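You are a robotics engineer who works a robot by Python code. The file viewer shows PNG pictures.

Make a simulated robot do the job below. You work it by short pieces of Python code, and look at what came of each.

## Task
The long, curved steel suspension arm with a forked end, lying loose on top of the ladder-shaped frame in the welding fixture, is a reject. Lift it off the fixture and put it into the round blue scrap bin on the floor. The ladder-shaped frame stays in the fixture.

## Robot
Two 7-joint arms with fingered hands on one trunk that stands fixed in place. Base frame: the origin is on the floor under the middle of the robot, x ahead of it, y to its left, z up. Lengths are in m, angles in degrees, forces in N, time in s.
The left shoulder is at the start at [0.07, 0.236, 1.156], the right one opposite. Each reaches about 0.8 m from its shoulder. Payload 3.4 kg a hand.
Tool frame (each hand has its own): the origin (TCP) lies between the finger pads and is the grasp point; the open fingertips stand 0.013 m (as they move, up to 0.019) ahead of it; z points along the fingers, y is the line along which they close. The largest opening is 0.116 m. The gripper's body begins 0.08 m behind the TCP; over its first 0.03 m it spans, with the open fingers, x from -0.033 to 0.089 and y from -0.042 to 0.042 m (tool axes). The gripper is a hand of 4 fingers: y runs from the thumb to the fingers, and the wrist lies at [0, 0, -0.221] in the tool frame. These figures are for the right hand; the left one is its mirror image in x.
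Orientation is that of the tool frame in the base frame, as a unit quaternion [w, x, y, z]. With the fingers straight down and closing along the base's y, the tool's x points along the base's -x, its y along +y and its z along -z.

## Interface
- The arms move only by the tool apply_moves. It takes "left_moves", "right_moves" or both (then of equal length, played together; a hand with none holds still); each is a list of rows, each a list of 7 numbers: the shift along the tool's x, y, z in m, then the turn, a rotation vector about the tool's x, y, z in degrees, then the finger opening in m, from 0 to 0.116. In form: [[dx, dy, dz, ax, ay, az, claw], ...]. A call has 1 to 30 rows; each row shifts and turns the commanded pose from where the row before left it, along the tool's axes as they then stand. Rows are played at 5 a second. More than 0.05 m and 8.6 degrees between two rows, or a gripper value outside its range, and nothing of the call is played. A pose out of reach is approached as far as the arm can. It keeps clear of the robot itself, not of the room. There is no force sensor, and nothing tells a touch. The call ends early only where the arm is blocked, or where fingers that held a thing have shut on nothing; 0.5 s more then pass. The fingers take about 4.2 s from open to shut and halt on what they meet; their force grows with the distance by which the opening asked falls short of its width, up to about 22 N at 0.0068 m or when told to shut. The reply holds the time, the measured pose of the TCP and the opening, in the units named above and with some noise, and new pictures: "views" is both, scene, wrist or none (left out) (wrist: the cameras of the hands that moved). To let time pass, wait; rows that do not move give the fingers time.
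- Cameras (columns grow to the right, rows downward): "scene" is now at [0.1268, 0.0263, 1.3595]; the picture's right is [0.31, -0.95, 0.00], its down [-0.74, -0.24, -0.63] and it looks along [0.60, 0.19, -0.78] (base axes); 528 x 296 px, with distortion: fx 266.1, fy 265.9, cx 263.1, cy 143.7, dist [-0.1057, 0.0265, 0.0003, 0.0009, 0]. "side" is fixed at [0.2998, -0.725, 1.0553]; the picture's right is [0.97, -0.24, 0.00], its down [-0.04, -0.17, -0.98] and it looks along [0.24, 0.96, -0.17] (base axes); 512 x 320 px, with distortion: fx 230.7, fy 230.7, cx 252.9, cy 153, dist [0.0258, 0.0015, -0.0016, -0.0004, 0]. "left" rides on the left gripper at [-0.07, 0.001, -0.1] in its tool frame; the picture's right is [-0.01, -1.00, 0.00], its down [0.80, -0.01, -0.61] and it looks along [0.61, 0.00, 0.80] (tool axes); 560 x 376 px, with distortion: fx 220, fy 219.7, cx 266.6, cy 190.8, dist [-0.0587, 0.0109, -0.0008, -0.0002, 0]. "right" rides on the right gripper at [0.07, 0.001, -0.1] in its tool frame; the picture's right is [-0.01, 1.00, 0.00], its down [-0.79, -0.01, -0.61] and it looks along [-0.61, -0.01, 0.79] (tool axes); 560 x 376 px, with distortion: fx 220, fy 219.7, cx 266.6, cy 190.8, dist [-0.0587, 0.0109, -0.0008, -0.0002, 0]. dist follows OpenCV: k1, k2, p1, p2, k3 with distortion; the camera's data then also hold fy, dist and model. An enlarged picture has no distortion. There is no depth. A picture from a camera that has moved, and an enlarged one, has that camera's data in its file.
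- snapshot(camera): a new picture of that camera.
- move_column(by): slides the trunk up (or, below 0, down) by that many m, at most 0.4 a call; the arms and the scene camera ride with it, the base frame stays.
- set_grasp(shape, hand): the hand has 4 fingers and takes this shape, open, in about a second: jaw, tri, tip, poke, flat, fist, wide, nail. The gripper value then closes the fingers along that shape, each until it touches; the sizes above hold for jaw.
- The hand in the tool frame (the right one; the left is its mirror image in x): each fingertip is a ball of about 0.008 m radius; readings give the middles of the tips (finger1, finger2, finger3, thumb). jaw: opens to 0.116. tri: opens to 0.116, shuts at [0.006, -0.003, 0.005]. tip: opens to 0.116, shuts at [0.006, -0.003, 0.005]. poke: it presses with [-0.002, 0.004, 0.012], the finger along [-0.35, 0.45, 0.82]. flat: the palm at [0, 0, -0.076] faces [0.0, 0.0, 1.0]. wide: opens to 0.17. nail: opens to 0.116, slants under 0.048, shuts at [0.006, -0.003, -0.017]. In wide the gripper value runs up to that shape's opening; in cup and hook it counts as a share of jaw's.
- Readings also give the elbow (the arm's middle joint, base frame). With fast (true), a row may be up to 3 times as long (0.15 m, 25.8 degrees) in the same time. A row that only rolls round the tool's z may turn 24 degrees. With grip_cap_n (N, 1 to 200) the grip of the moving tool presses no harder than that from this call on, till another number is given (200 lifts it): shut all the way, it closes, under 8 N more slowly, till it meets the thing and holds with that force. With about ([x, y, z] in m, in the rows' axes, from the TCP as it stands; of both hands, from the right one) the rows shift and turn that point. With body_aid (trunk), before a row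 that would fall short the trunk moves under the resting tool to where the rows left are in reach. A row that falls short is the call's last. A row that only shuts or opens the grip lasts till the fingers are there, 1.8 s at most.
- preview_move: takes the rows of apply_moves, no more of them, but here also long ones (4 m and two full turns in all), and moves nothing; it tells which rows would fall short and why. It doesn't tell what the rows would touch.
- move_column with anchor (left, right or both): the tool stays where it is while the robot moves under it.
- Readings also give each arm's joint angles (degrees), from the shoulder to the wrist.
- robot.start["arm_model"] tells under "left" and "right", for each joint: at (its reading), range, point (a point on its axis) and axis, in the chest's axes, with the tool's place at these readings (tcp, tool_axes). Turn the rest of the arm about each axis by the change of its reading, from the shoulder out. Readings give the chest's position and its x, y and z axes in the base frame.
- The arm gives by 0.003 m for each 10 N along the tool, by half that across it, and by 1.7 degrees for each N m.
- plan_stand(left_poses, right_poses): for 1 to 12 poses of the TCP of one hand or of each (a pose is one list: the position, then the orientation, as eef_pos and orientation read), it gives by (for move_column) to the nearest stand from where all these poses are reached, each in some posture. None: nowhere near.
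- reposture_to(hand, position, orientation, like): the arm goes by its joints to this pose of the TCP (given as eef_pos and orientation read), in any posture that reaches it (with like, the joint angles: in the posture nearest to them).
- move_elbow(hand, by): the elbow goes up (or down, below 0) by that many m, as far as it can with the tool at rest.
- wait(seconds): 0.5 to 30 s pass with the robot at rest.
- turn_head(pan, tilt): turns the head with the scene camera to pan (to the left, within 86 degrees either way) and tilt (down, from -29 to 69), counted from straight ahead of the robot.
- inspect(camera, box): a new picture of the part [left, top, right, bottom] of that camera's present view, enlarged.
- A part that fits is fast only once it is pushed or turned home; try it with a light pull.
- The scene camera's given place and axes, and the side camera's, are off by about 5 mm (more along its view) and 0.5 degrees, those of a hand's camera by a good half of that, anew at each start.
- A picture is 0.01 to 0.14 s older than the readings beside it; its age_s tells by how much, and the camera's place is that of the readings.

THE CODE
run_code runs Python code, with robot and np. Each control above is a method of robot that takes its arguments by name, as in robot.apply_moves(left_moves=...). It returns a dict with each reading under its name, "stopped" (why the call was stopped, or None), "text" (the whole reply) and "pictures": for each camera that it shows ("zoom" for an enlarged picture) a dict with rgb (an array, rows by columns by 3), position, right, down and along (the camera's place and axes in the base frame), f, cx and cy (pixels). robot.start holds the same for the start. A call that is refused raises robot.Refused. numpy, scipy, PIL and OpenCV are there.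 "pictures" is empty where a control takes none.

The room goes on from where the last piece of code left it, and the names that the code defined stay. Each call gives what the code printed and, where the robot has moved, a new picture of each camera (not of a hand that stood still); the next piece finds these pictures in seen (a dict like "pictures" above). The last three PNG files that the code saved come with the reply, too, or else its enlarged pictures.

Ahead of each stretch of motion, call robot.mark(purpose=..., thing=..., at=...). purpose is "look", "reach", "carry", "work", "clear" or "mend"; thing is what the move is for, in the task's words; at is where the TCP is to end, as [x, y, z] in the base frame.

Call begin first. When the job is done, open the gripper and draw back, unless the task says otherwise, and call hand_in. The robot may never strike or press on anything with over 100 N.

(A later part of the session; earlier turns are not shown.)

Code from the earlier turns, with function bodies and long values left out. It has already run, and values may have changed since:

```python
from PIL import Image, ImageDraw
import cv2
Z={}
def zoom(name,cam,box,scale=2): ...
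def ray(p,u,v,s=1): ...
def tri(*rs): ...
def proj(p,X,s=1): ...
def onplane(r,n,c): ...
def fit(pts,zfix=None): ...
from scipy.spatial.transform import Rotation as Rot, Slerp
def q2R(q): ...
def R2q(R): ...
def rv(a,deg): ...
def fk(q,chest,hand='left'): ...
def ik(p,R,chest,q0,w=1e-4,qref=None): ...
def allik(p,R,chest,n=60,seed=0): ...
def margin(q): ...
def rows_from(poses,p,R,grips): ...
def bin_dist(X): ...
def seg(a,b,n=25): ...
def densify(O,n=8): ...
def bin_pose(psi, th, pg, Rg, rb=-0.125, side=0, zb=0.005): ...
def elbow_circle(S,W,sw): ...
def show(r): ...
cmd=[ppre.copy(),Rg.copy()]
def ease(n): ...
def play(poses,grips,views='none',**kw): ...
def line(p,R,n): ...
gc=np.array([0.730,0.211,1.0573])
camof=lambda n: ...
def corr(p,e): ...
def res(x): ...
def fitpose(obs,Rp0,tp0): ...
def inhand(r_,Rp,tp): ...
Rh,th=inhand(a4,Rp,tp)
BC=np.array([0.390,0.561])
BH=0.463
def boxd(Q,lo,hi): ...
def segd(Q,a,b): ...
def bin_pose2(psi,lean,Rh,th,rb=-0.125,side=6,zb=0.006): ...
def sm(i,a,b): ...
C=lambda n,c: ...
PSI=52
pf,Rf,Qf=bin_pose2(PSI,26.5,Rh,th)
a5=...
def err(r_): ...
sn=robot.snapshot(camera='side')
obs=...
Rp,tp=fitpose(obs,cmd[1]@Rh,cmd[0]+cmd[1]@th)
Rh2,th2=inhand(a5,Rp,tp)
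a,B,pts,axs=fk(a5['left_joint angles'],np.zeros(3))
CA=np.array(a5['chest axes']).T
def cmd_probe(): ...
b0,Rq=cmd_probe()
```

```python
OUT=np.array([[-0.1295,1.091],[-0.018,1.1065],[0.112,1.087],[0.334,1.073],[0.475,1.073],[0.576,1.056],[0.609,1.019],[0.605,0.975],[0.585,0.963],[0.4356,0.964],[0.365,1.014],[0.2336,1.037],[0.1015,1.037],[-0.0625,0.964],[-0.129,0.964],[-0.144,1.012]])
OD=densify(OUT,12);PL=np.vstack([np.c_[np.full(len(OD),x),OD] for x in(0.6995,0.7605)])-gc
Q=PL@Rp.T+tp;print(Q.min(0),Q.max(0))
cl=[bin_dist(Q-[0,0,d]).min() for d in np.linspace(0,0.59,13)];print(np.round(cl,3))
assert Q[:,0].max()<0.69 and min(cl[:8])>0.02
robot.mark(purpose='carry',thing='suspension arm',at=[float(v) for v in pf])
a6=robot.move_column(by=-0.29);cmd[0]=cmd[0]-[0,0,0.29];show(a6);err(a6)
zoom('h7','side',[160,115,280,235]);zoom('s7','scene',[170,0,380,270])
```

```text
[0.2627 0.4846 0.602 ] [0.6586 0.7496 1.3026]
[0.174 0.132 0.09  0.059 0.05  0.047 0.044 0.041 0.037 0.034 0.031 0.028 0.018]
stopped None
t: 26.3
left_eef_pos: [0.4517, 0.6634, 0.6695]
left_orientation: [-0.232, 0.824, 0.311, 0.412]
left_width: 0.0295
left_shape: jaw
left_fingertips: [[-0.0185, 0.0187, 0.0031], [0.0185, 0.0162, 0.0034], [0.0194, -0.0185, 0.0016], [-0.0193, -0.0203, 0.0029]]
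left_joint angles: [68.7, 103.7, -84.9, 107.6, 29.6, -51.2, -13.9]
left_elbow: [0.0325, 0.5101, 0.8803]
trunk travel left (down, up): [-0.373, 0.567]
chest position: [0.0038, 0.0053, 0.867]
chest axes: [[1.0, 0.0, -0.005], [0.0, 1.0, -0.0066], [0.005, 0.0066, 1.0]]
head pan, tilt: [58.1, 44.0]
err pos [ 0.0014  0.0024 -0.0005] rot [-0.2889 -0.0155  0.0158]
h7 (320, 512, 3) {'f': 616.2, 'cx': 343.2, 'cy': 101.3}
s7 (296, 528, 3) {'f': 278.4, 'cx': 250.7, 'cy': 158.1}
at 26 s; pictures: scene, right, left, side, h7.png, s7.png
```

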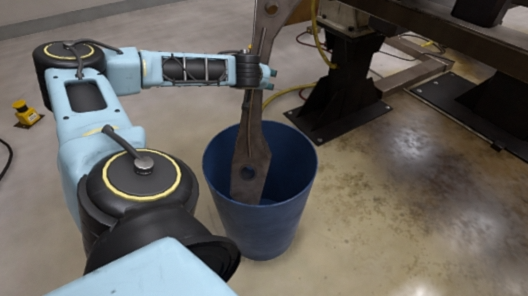

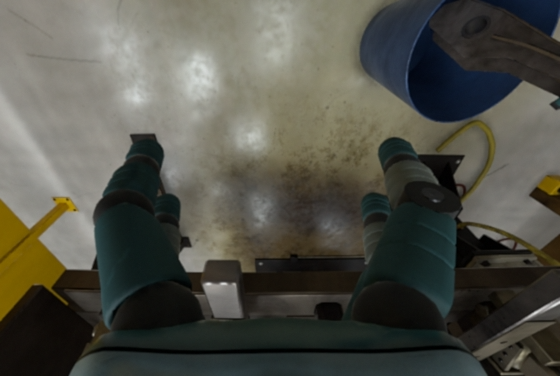

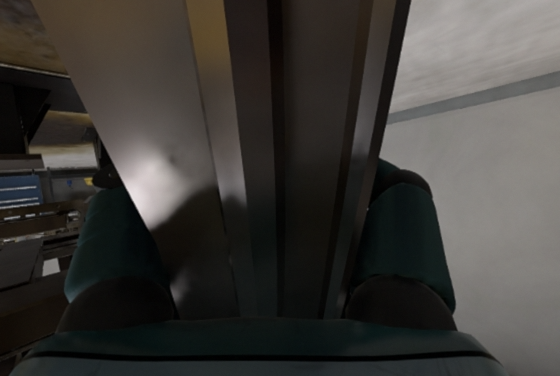

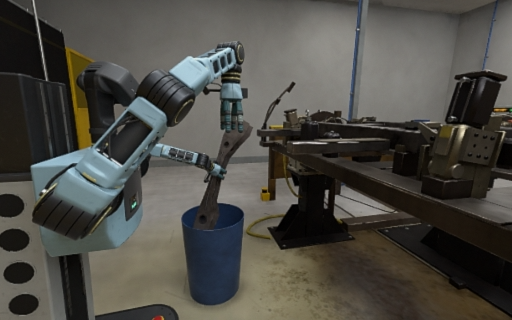

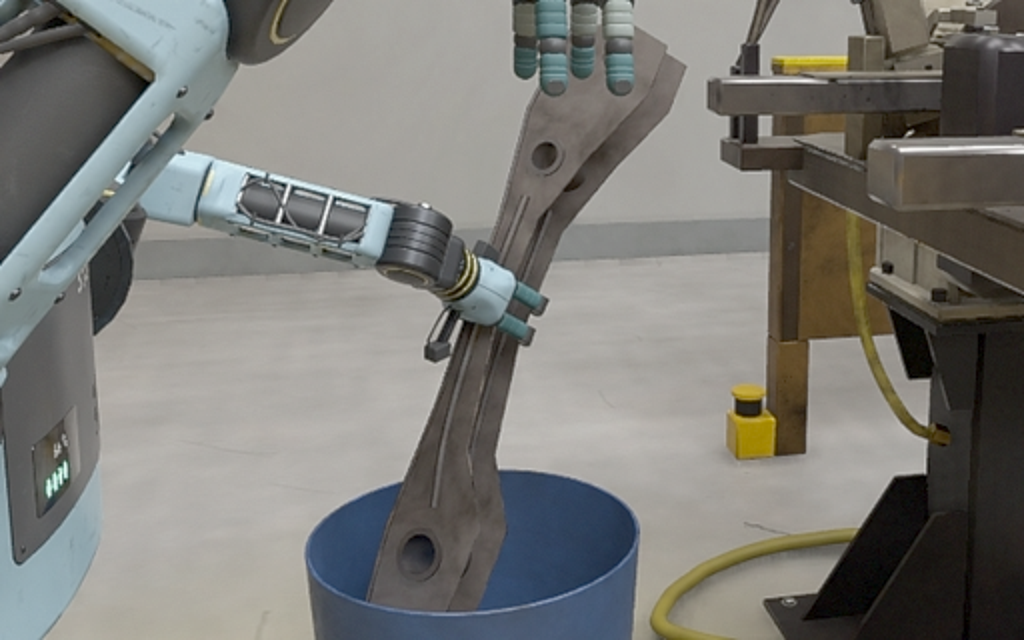

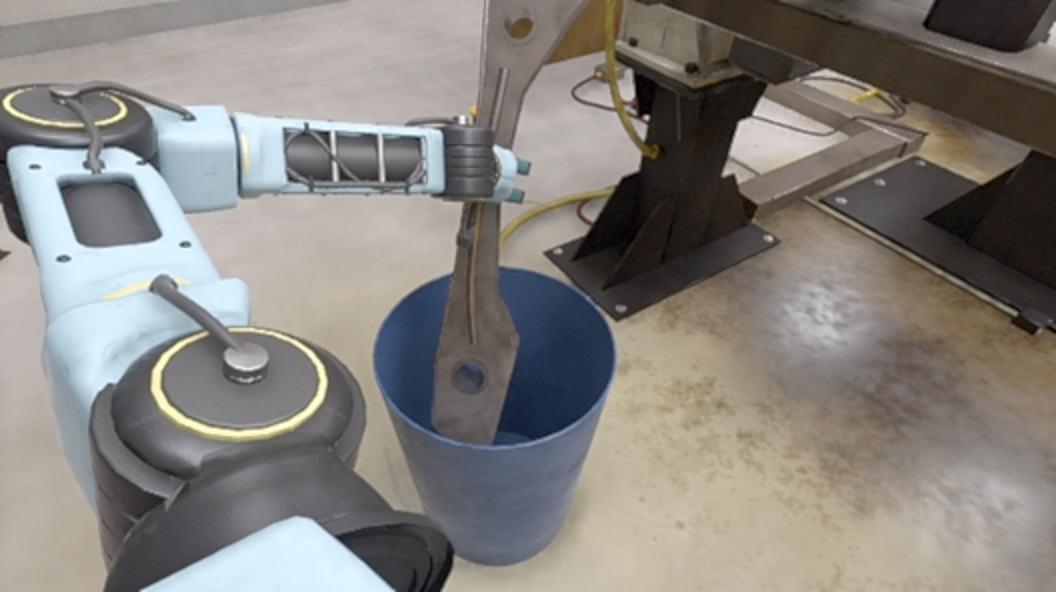

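```python
obs=[('h7','side','big hole R',544,155),('h7','side','hole L',417,554),('h7','side','fork bottom',668,46),('h7','side','peak near',527,107),('s7','scene','hole L',468,377),('s7','scene','big hole R',518,26),('s7','scene','top L near',432,425)]
Rc=q2R(a6['left_orientation']);pc=np.array(a6['left_eef_pos'])
Rp,tp=fitpose(obs,Rc@Rh2,pc+Rc@th2);print(Rot.from_matrix(Rp).as_euler('ZYX',degrees=True),tp)
Rh3,th3=inhand(a6,Rp,tp);print(th3,np.degrees(Rot.from_matrix(Rh3@Rh2.T).as_rotvec()))
for lean,rb,side in[(26.5,-0.125,6),(27,-0.125,6),(27.5,-0.127,6),(27,-0.125,8)]:
    p,R,Q=bin_pose2(PSI,lean,Rh3,th3,rb=rb,side=side);W=p-0.221*R[:,2]
    tips=p+np.array([[x,y,z] for x in(-.019,.019) for y,z in((-.053,.005),(.053,.005),(-.056,-.042),(.056,-.042))])@R.T
    d=bin_dist(Q)-0.003
    S=np.array([0.071,0.24,0.867])
    print(lean,rb,side,p,'low',d[Q[:,2]<0.2].min().round(4),'rim',d[Q[:,2]>0.2].min().round(4),'tips',(bin_dist(tips).min()-0.011).round(3),'wrist',bin_dist(W),'fore',[bin_dist(seg(W,elbow_circle(S,W,sw)[0],60)).min().round(3) for sw in(0,45,90,135)],np.linalg.norm(W-S))
```

```text
rms rad 0.0016453208986260905
[ 54.0574  25.9085 -78.4686] [0.4279 0.641  0.6908]
[-0.0007 -0.0038 -0.0388] [1.7408 0.6051 0.9573]
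26.5 -0.125 6 [0.4536 0.6539 0.3569] low 0.0184 rim 0.0132 tips 0.016 wrist [0.1045] fore [np.float64(0.061), np.float64(0.067), np.float64(0.082), np.float64(0.096)] 0.5425082888150963
27 -0.125 6 [0.4553 0.6561 0.3553] low 0.0184 rim 0.0093 tips 0.013 wrist [0.1081] fore [np.float64(0.063), np.float64(0.069), np.float64(0.085), np.float64(0.098)] 0.5452378597551789
27.5 -0.127 6 [0.4558 0.6567 0.3536] low 0.0165 rim 0.0071 tips 0.012 wrist [0.1099] fore [np.float64(0.064), np.float64(0.07), np.float64(0.086), np.float64(0.1)] 0.5465956393030457
27 -0.125 8 [0.4661 0.6476 0.3561] low 0.018 rim 0.0071 tips 0.018 wrist [0.1118] fore [np.float64(0.065), np.float64(0.072), np.float64(0.089), np.float64(0.103)] 0.5455157818002971
at 26 s; pictures: none, as the robot has not moved
```

```python
pf,Rf,Qf=bin_pose2(PSI,27,Rh3,th3,rb=-0.128,side=6.5)
ps=line(pf+[0,0,0.03],Rf,16)
pv=robot.preview_move(left_moves=rows_from(ps+[(pf-[0,0,0.012],Rf)],cmd[0],cmd[1],[0]*17));print(pv['text'])
assert 'every row' in pv['text']
robot.mark(purpose='carry',thing='suspension arm',at=[float(v) for v in pf])
a7=play(ps,0.0)
zoom('h8','side',[160,140,280,245]);zoom('s8','scene',[190,70,340,230]);zoom('r8','right',[370,0,560,140])
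```

```text
every row is in reach
left fingertips at the last pose, as now bent (base frame): [[0.464, 0.634, 0.325], [0.477, 0.65, 0.357], [0.452, 0.674, 0.359], [0.435, 0.661, 0.327]]
stopped None
t: 30.0
left_eef_pos: [0.457, 0.6515, 0.384]
left_orientation: [-0.196, 0.821, 0.331, 0.422]
left_width: 0.0301
left_shape: jaw
left_fingertips: [[-0.019, 0.0179, 0.0041], [0.0185, 0.0162, 0.0034], [0.0194, -0.0185, 0.0016], [-0.019, -0.021, 0.0027]]
left_joint angles: [43.5, 65.7, -101.1, 63.6, -11.4, -36.3, 47.9]
left_elbow: [0.163, 0.4749, 0.763]
left joints allow a turn about the tool's z of: [240.0, -360.0]
trunk travel left (down, up): [-0.373, 0.567]
chest position: [0.0044, 0.0064, 0.8684]
chest axes: [[1.0, 0.0, -0.0054], [0.0, 1.0, -0.0064], [0.0054, 0.0064, 1.0]]
head pan, tilt: [58.1, 44.0]
err pos [ 0.0008 -0.0001 -0.0015] rot [-0.3253  0.0348 -0.1648]
h8 (320, 512, 3) {'f': 704.3, 'cx': 355.7, 'cy': 39.6}
s8 (296, 528, 3) {'f': 483.2, 'cx': 260.4, 'cy': 136.2}
r8 (375, 560, 3) {'f': 533.3, 'cx': -221.6, 'cy': 500.6}
at 30 s; pictures: scene, left, side, h8.png, s8.png, r8.png
```

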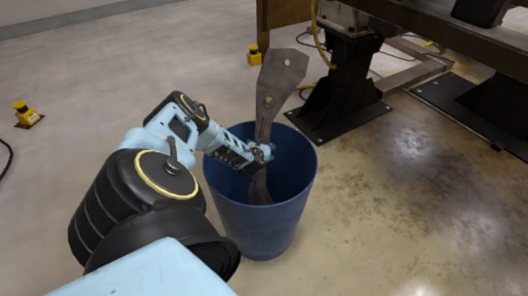

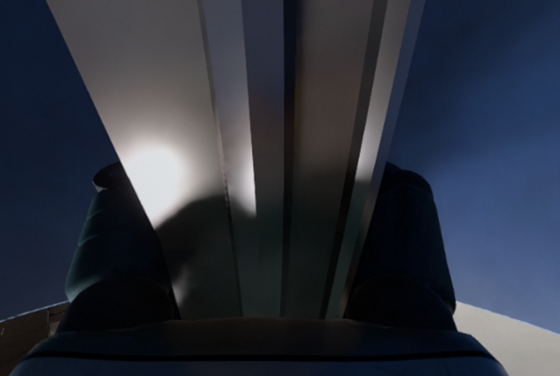

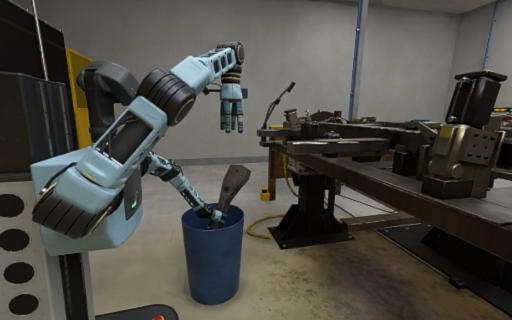

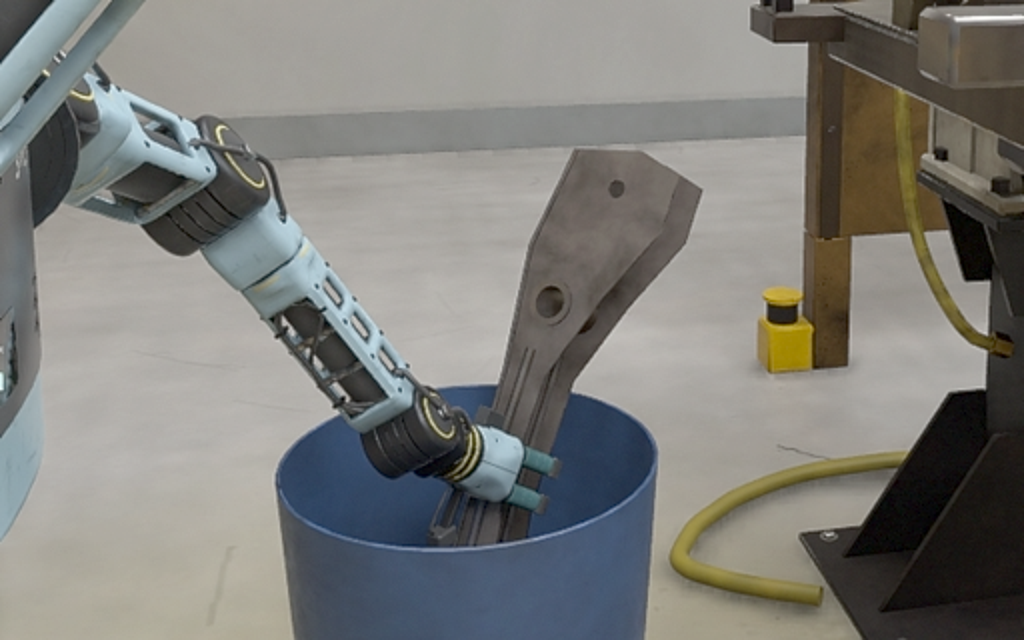

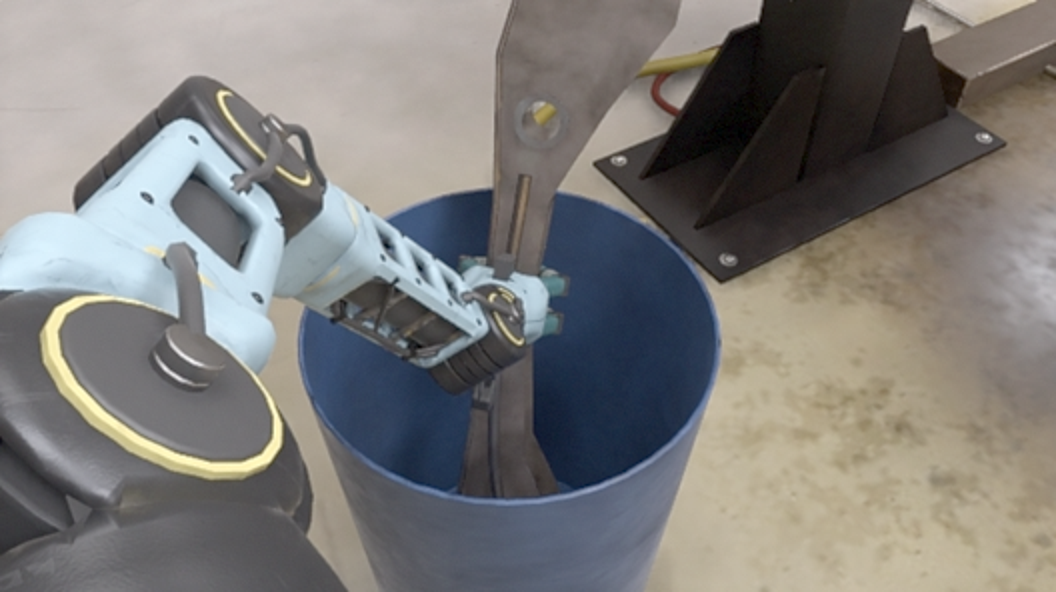

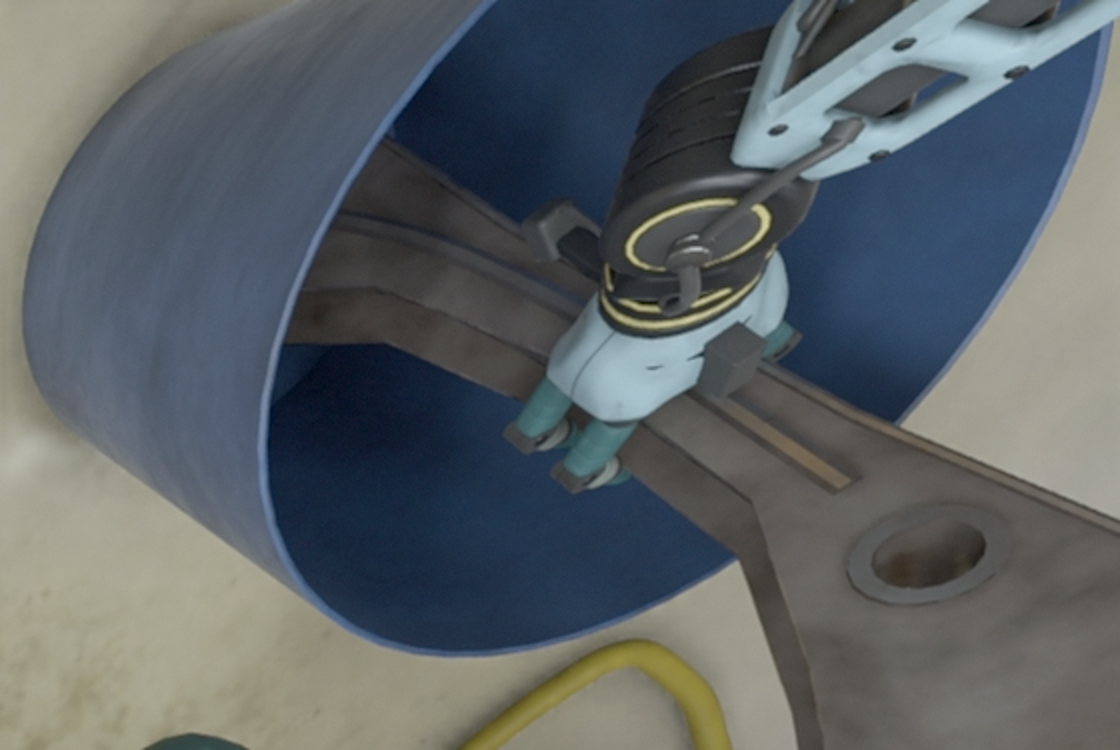

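```python
obs=[('h8','side','big hole R',550,302),('h8','side','small hole',617,188),('h8','side','top fork near',574,150),('h8','side','fork mid',643,151),('h8','side','fork bottom',681,176),('h8','side','peak near',529,244),('s8','scene','big hole R',541,122),('s8','scene','peak near',499,50),('r8','right','big hole R',929,554),('r8','right','kink2',753,503)]
Rc=q2R(a7['left_orientation']);pc=np.array(a7['left_eef_pos'])
Rp,tp=fitpose(obs,Rc@Rh3,pc+Rc@th3);print(Rot.from_matrix(Rp).as_euler('ZYX',degrees=True),tp)
Rh4,th4=inhand(a7,Rp,tp);print(th4,np.degrees(Rot.from_matrix(Rh4@Rh3.T).as_rotvec()))
for Q in(PL@Rp.T+tp,(PL@Rh3.T+th3)@Rc.T+pc):
    zmin=Q[:,2].min();Q=Q-[0,0,zmin-0.005];d=bin_dist(Q)-0.003;print(zmin,'low',d[Q[:,2]<0.2].min().round(4),'rim',d[Q[:,2]>0.2].min().round(4))
W=pc-0.221*Rc[:,2];print('forearm',bin_dist(seg(W,np.array(a7['left_elbow']),60)-[0,0,0.03]).min())
```

```text
rms rad 0.0013479425042356513
[ 49.9976  26.7488 -82.6443] [0.4297 0.6308 0.4069]
[-0.0006 -0.0058 -0.0408] [-1.2575  0.5275  2.0617]
0.03484701225103165 low 0.0161 rim 0.0136
0.03549510748455026 low 0.014 rim 0.0097
forearm 0.09777888347474226
at 30 s; pictures: none, as the robot has not moved
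```

```python
Q=PL@Rp.T+tp;bot=Q[np.argmin(Q[:,2])]
u=rv([0,0,1],PSI)@[1,0,0];lat=np.cross([0,0,1],u);Rl=rv(lat,0.9)
pset=bot+Rl@(cmd[0]-bot)-[0,0,0.033];Rset=Rl@cmd[1]
robot.mark(purpose='carry',thing='suspension arm',at=[float(v) for v in pset])
a8=play(line(pset,Rset,9),0.0)
zoom('h9','side',[160,140,280,245]);zoom('s9','scene',[190,70,340,230]);zoom('r9','right',[370,0,560,140])
```

```text
stopped None
t: 32.6
left_eef_pos: [0.4604, 0.655, 0.349]
left_orientation: [-0.193, 0.824, 0.334, 0.416]
left_width: 0.0301
left_shape: jaw
left_fingertips: [[-0.019, 0.0179, 0.0041], [0.0185, 0.0162, 0.0034], [0.0194, -0.0185, 0.0016], [-0.019, -0.021, 0.0027]]
left_joint angles: [36.4, 54.5, -95.7, 45.0, -16.3, -29.3, 53.3]
left_elbow: [0.1735, 0.4407, 0.7315]
left joints allow a turn about the tool's z of: [250.0, -360.0]
trunk travel left (down, up): [-0.385, 0.555]
chest position: [0.0034, 0.0035, 0.879]
chest axes: [[1.0, -0.0001, -0.0048], [0.0001, 1.0, -0.0053], [0.0048, 0.0053, 1.0]]
head pan, tilt: [58.1, 44.0]
err pos [ 0.0009 -0.0009 -0.0005] rot [-0.3388  0.0074 -0.0039]
h9 (320, 512, 3) {'f': 704.3, 'cx': 355.7, 'cy': 39.6}
s9 (296, 528, 3) {'f': 483.2, 'cx': 260.4, 'cy': 136.2}
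r9 (375, 560, 3) {'f': 533.3, 'cx': -221.6, 'cy': 500.6}
at 33 s; pictures: scene, left, side, h9.png, s9.png, r9.png
```

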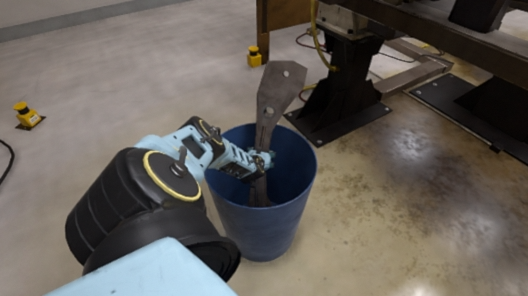

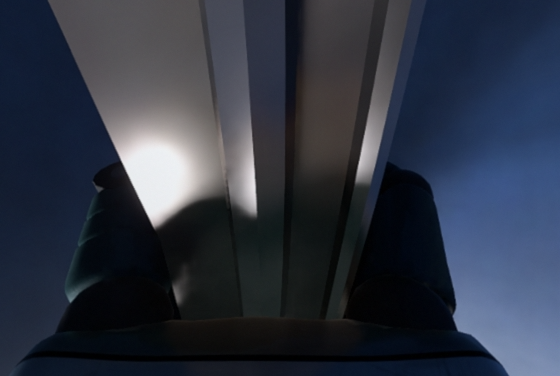

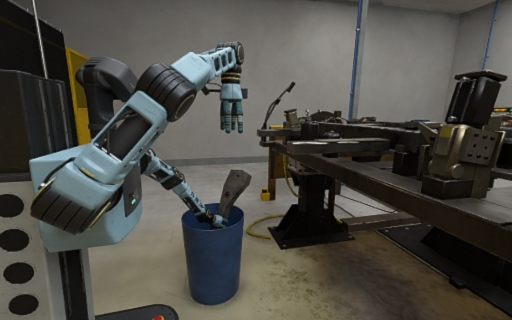

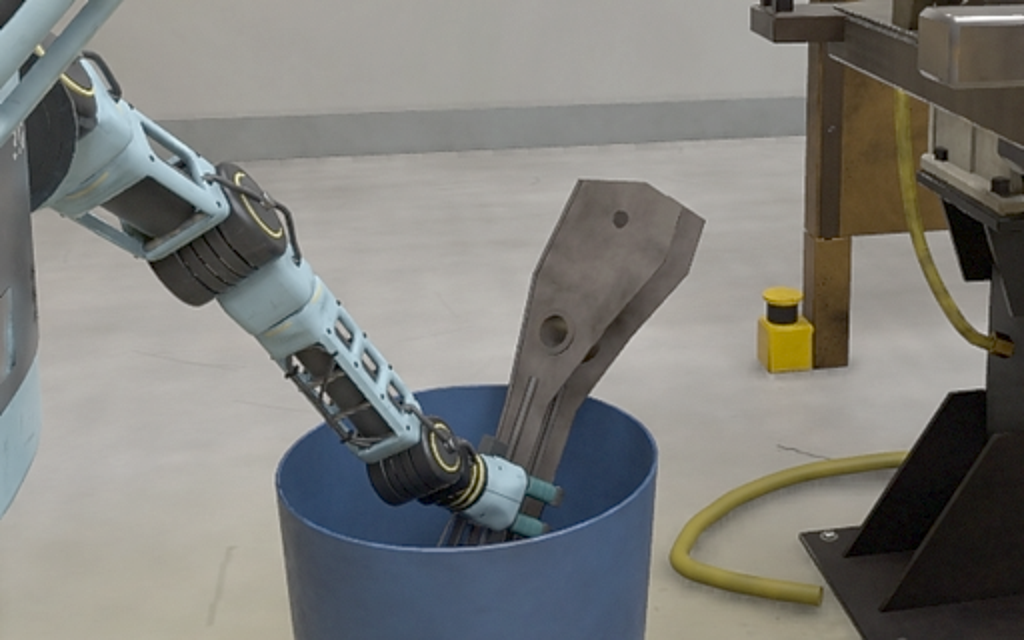

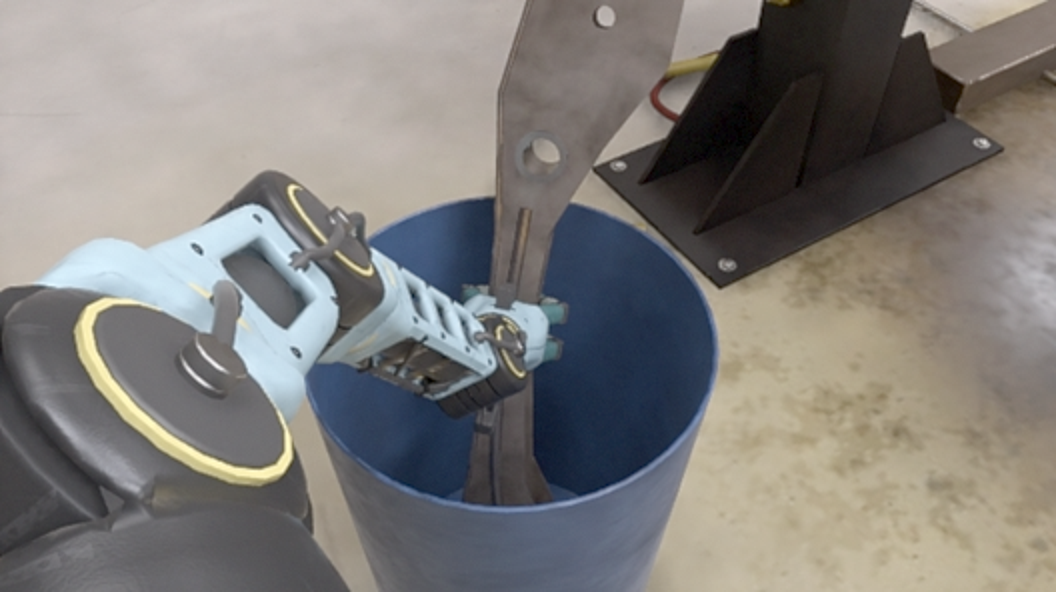

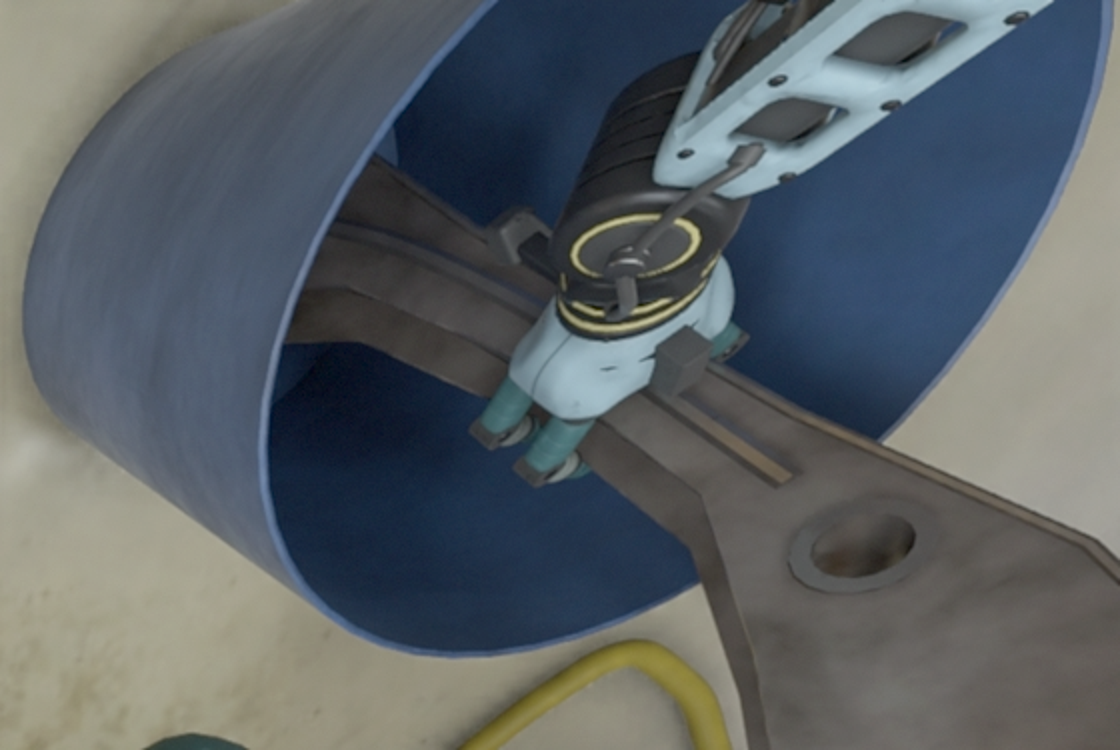

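```python
pclear=cmd[0]-0.10*u+np.array([0,0,0.33])
robot.mark(purpose='clear',thing='suspension arm',at=[float(v) for v in pclear])
a9=play([(cmd[0].copy(),cmd[1].copy())]*10,[0.028,0.032,0.036,0.041,0.046,0.052,0.06,0.07,0.08,0.092])
zoom('h10','side',[160,140,280,245]);zoom('s10','scene',[190,70,340,230]);zoom('r10','right',[370,0,560,140])
```

```text
stopped None
t: 36.9
left_eef_pos: [0.4588, 0.6566, 0.3532]
left_orientation: [-0.199, 0.819, 0.332, 0.424]
left_width: 0.0927
left_shape: jaw
left_fingertips: [[-0.0198, 0.0541, 0.0047], [0.0194, 0.0567, 0.0032], [0.0187, -0.0585, 0.0045], [-0.019, -0.0539, 0.0039]]
left_joint angles: [35.6, 53.2, -95.1, 42.7, -18.3, -29.3, 55.1]
left_elbow: [0.1764, 0.438, 0.7276]
left joints allow a turn about the tool's z of: [250.0, -360.0]
trunk travel left (down, up): [-0.385, 0.555]
chest position: [0.001, 0.0006, 0.8779]
chest axes: [[1.0, 0.0, -0.0019], [0.0, 1.0, -0.0012], [0.0019, 0.0012, 1.0]]
head pan, tilt: [58.1, 44.0]
err pos [-0.0007  0.0007  0.0037] rot [ 0.7392 -0.7124  0.1056]
h10 (320, 512, 3) {'f': 704.3, 'cx': 355.7, 'cy': 39.6}
s10 (296, 528, 3) {'f': 483.2, 'cx': 260.4, 'cy': 136.2}
r10 (375, 560, 3) {'f': 533.3, 'cx': -221.6, 'cy': 500.6}
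at 37 s; pictures: scene, left, side, h10.png, s10.png, r10.png
```

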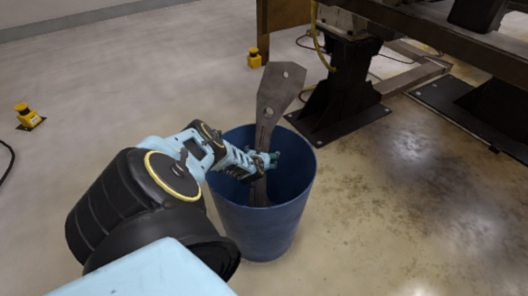

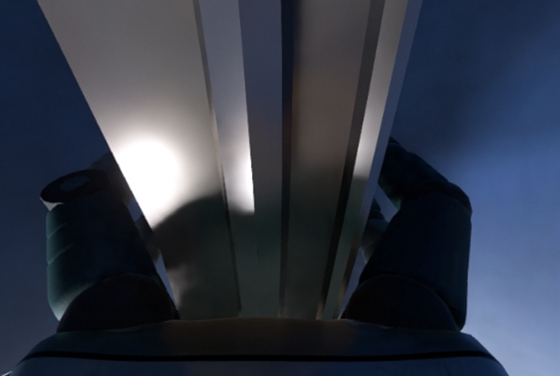

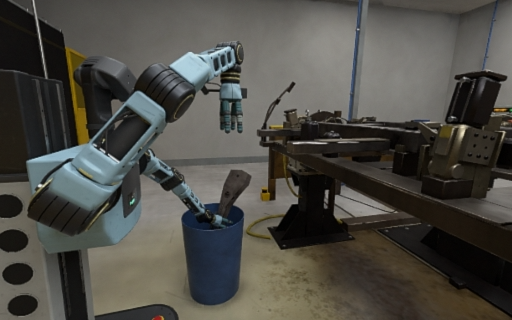

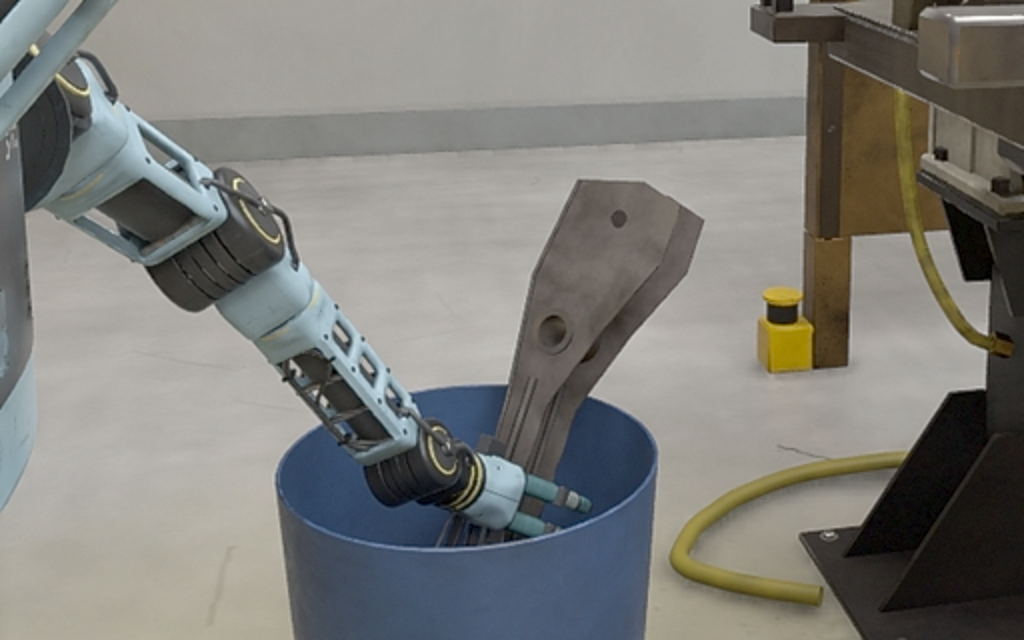

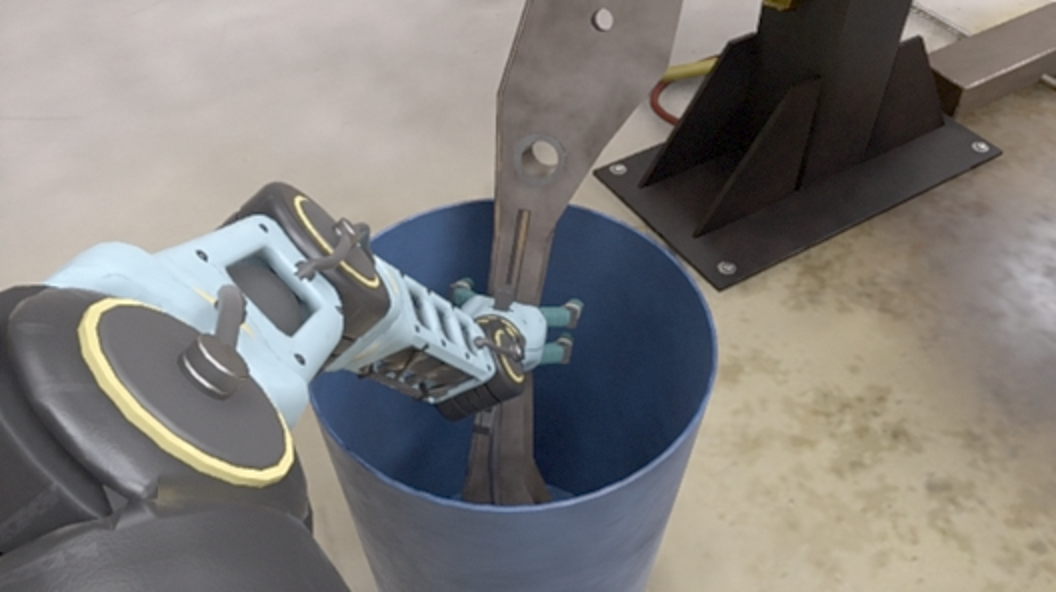

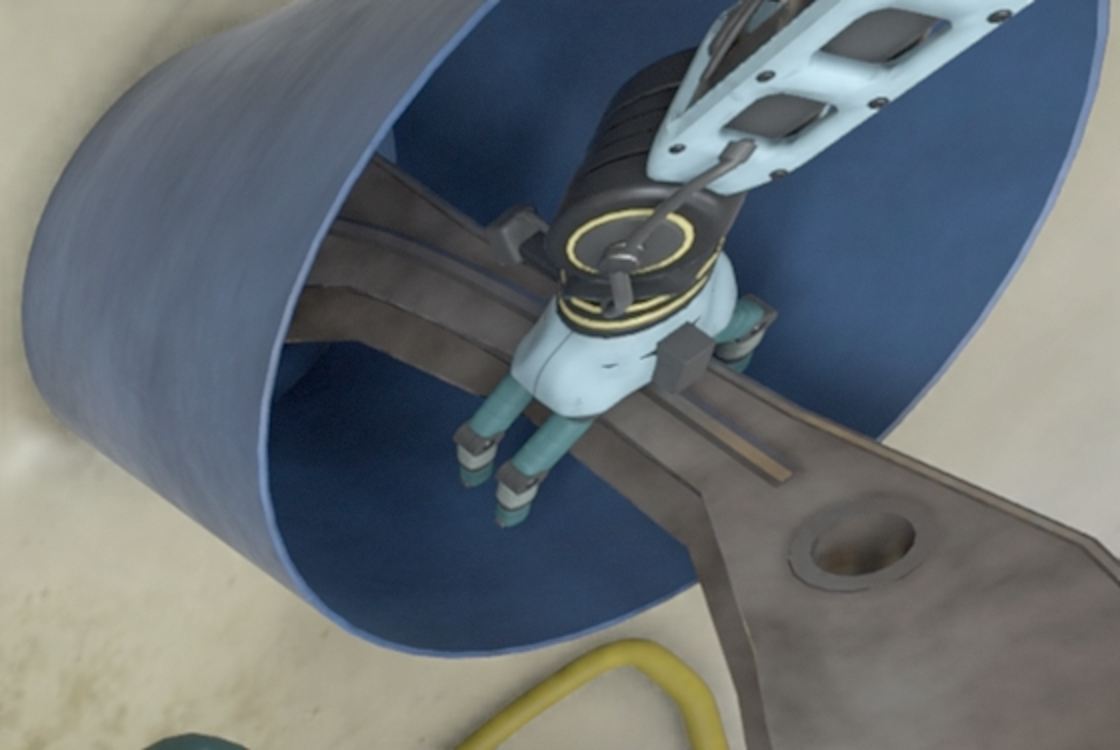

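```python
P0=cmd[0].copy();P1=P0-0.085*u+[0,0,0.09];P2=P0-0.08*u+[0,0,0.30]
ps=[((1-s)**2*P0+2*s*(1-s)*P1+s*s*P2,cmd[1].copy()) for s in ease(14)]
Rc=q2R(a8['left_orientation']);Q=(PL@Rh4.T+th4)@Rc.T+np.array(a8['left_eef_pos'])
q=np.array(a9['left_joint angles']);ch=np.array(a9['chest position']);ok=True
for p,R in ps:
    q,e=ik(p,R,ch,q);pts=fk(q,ch)[2];tips=p+np.array(a9['left_fingertips'])@R.T;cam=p+R@[-0.08,0,-0.1]
    d=[bin_dist(seg(pts[5],pts[3])).min()-0.05,np.linalg.norm(tips[:,None]-Q[None],axis=2).min()-0.008,bin_dist(cam)[0]-0.02];print(np.round(d,3));ok&=min(d)>0.012
pv=robot.preview_move(left_moves=rows_from(ps,cmd[0],cmd[1],[0.092]*14));print(pv['text'])
assert ok and 'every row' in pv['text']
robot.mark(purpose='clear',thing='suspension arm',at=[float(v) for v in P2])
a10=play(ps,[0.092]*3+[0.1,0.108]+[0.116]*9)
zoom('h11','side',[150,130,300,315]);zoom('f11','side',[250,75,380,165]);zoom('r11','right',[370,0,560,140])
```

```text
[0.049 0.018 0.128]
[0.049 0.016 0.124]
[0.049 0.02  0.118]
[0.049 0.029 0.109]
[0.054 0.02  0.1  ]
[0.069 0.022 0.091]
[0.093 0.036 0.083]
[0.124 0.054 0.081]
[0.158 0.073 0.094]
[0.192 0.09  0.116]
[0.222 0.105 0.14 ]
[0.245 0.115 0.16 ]
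[0.261 0.122 0.174]
[0.266 0.125 0.179]
every row is in reach
left fingertips at the last pose, as now bent (base frame): [[0.443, 0.551, 0.629], [0.461, 0.563, 0.66], [0.38, 0.644, 0.665], [0.366, 0.626, 0.634]]
stopped None
t: 40.2
left_eef_pos: [0.4095, 0.5931, 0.6492]
left_orientation: [-0.195, 0.823, 0.334, 0.417]
left_width: 0.1153
left_shape: jaw
left_fingertips: [[-0.0189, 0.0663, 0.0041], [0.0191, 0.0653, 0.0045], [0.0198, -0.0663, 0.0053], [-0.0188, -0.0665, 0.0032]]
left_joint angles: [51.5, 109.9, -79.1, 123.2, 20.6, -52.9, 8.2]
left_elbow: [0.0227, 0.5012, 0.9214]
left joints allow a turn about the tool's z of: [250.0, -180.0]
trunk travel left (down, up): [-0.385, 0.555]
chest position: [0.0008, 0.0011, 0.8777]
chest axes: [[1.0, 0.0, -0.0017], [0.0, 1.0, -0.0018], [0.0017, 0.0018, 1.0]]
head pan, tilt: [58.1, 44.0]
err pos [-0.0008  0.0002 -0.0003] rot [-0.0898 -0.0585  0.1074]
h11 (320, 512, 3) {'f': 402.6, 'cx': 304.1, 'cy': 39.9}
f11 (320, 512, 3) {'f': 823.6, 'cx': 35.7, 'cy': 277.0}
r11 (375, 560, 3) {'f': 533.3, 'cx': -221.6, 'cy': 500.6}
at 40 s; pictures: scene, left, side, h11.png, f11.png, r11.png
```

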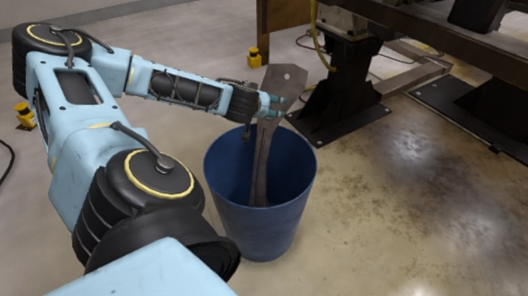

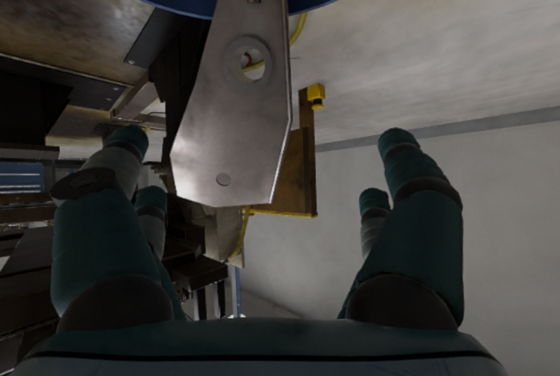

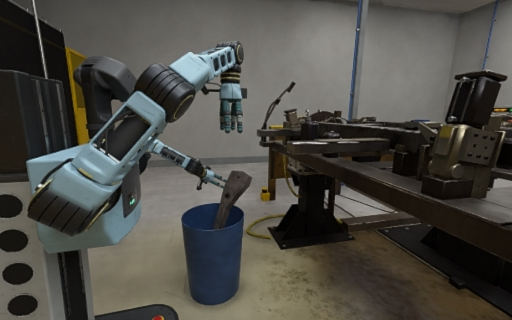

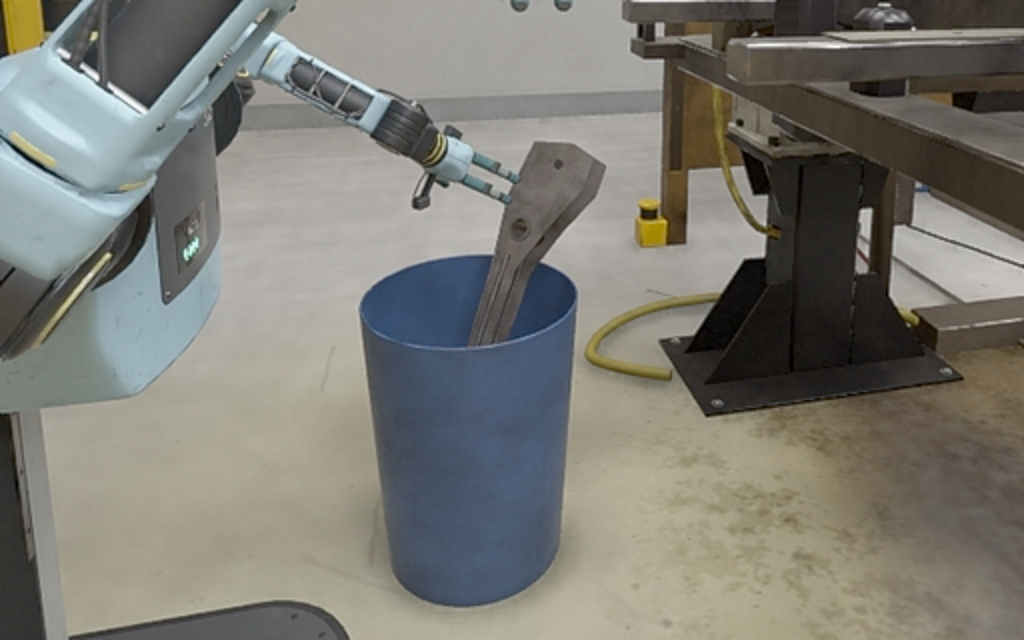

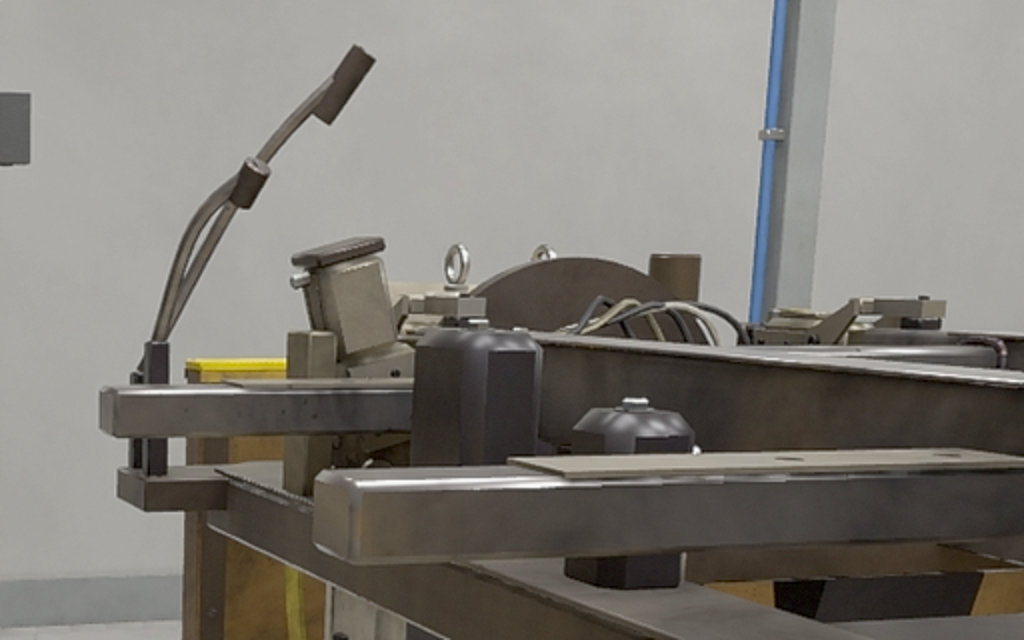

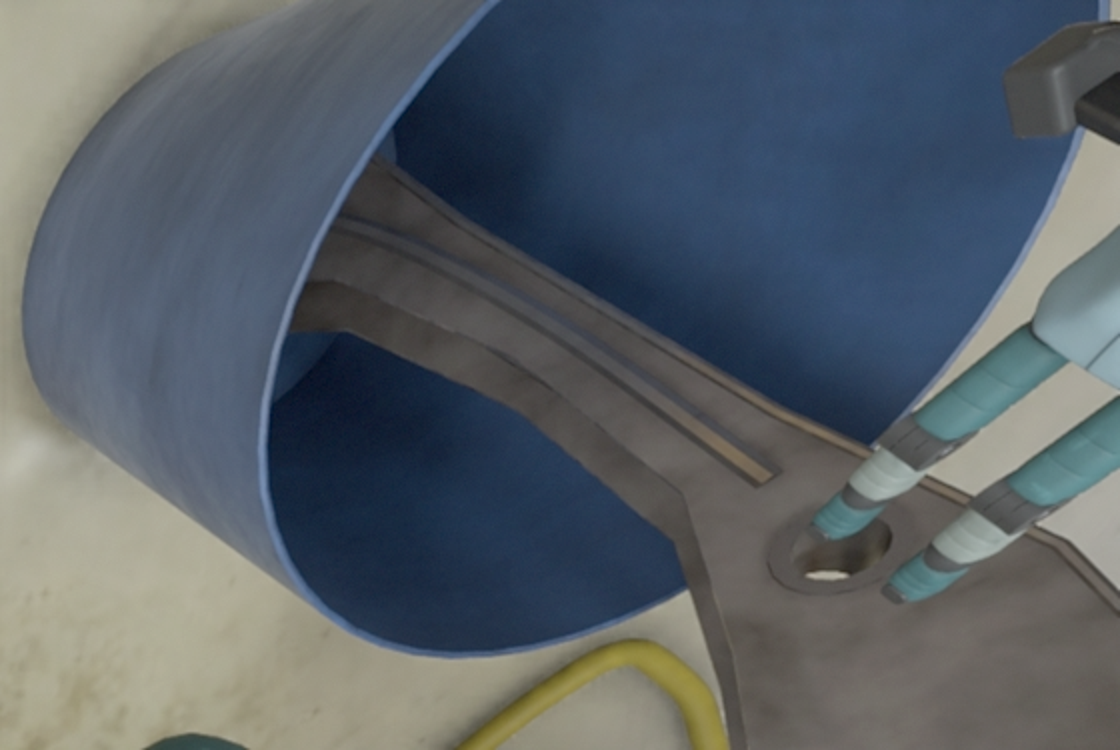

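```python
A=robot.inspect(camera='side',box=[200,160,270,230])['pictures']['zoom']['rgb']
robot.wait(seconds=2)
B=robot.inspect(camera='side',box=[200,160,270,230])['pictures']['zoom']['rgb']
Bn=robot.inspect(camera='side',box=[150,190,280,315])['pictures']['zoom']['rgb']
im=np.vstack([np.hstack([A,B]),np.hstack([Z['bside']['rgb'],Bn])]);Image.fromarray(((im/255)**0.65*255).astype(np.uint8)).save('cmp.png')
g=lambda a:cv2.GaussianBlur(a.astype(np.float32).mean(2),(0,0),2)
print(np.abs(g(A)/g(A).mean()-g(B)/g(B).mean()).max())
```

```text
0.14029807
at 42 s; pictures: scene, side, cmp.png
```

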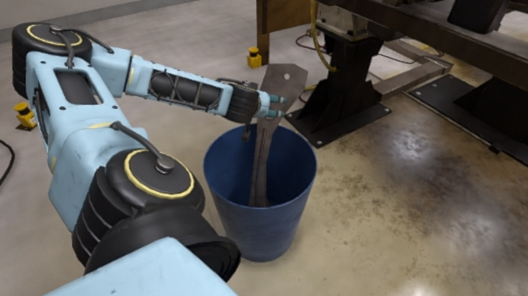

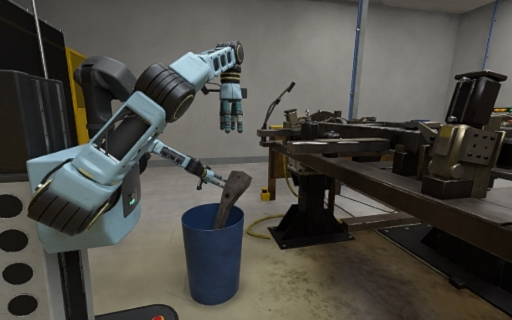

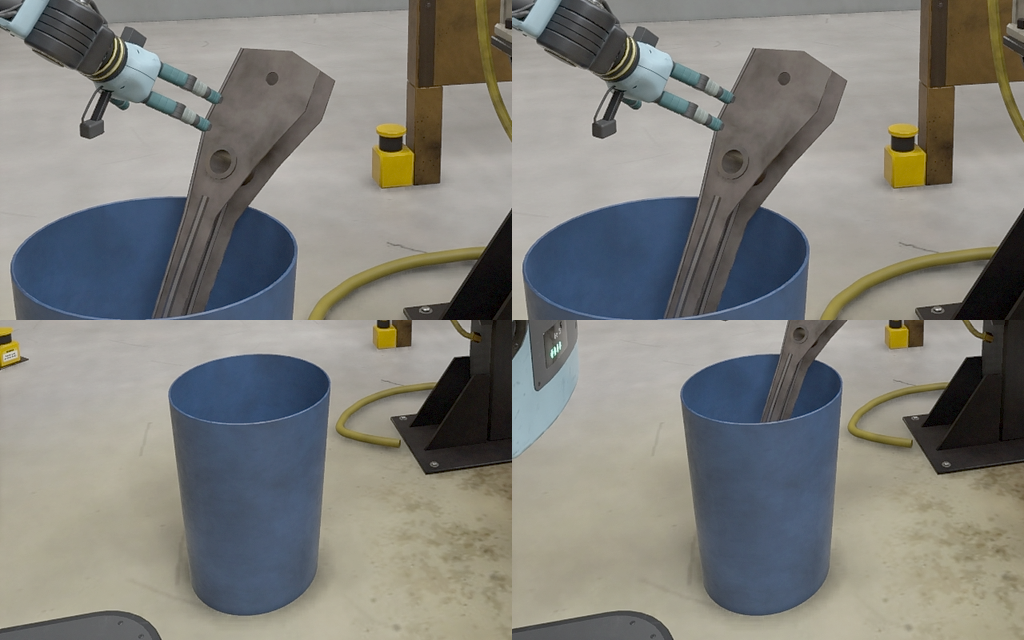

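Request:
hand_in()

```text
Handed in.
```

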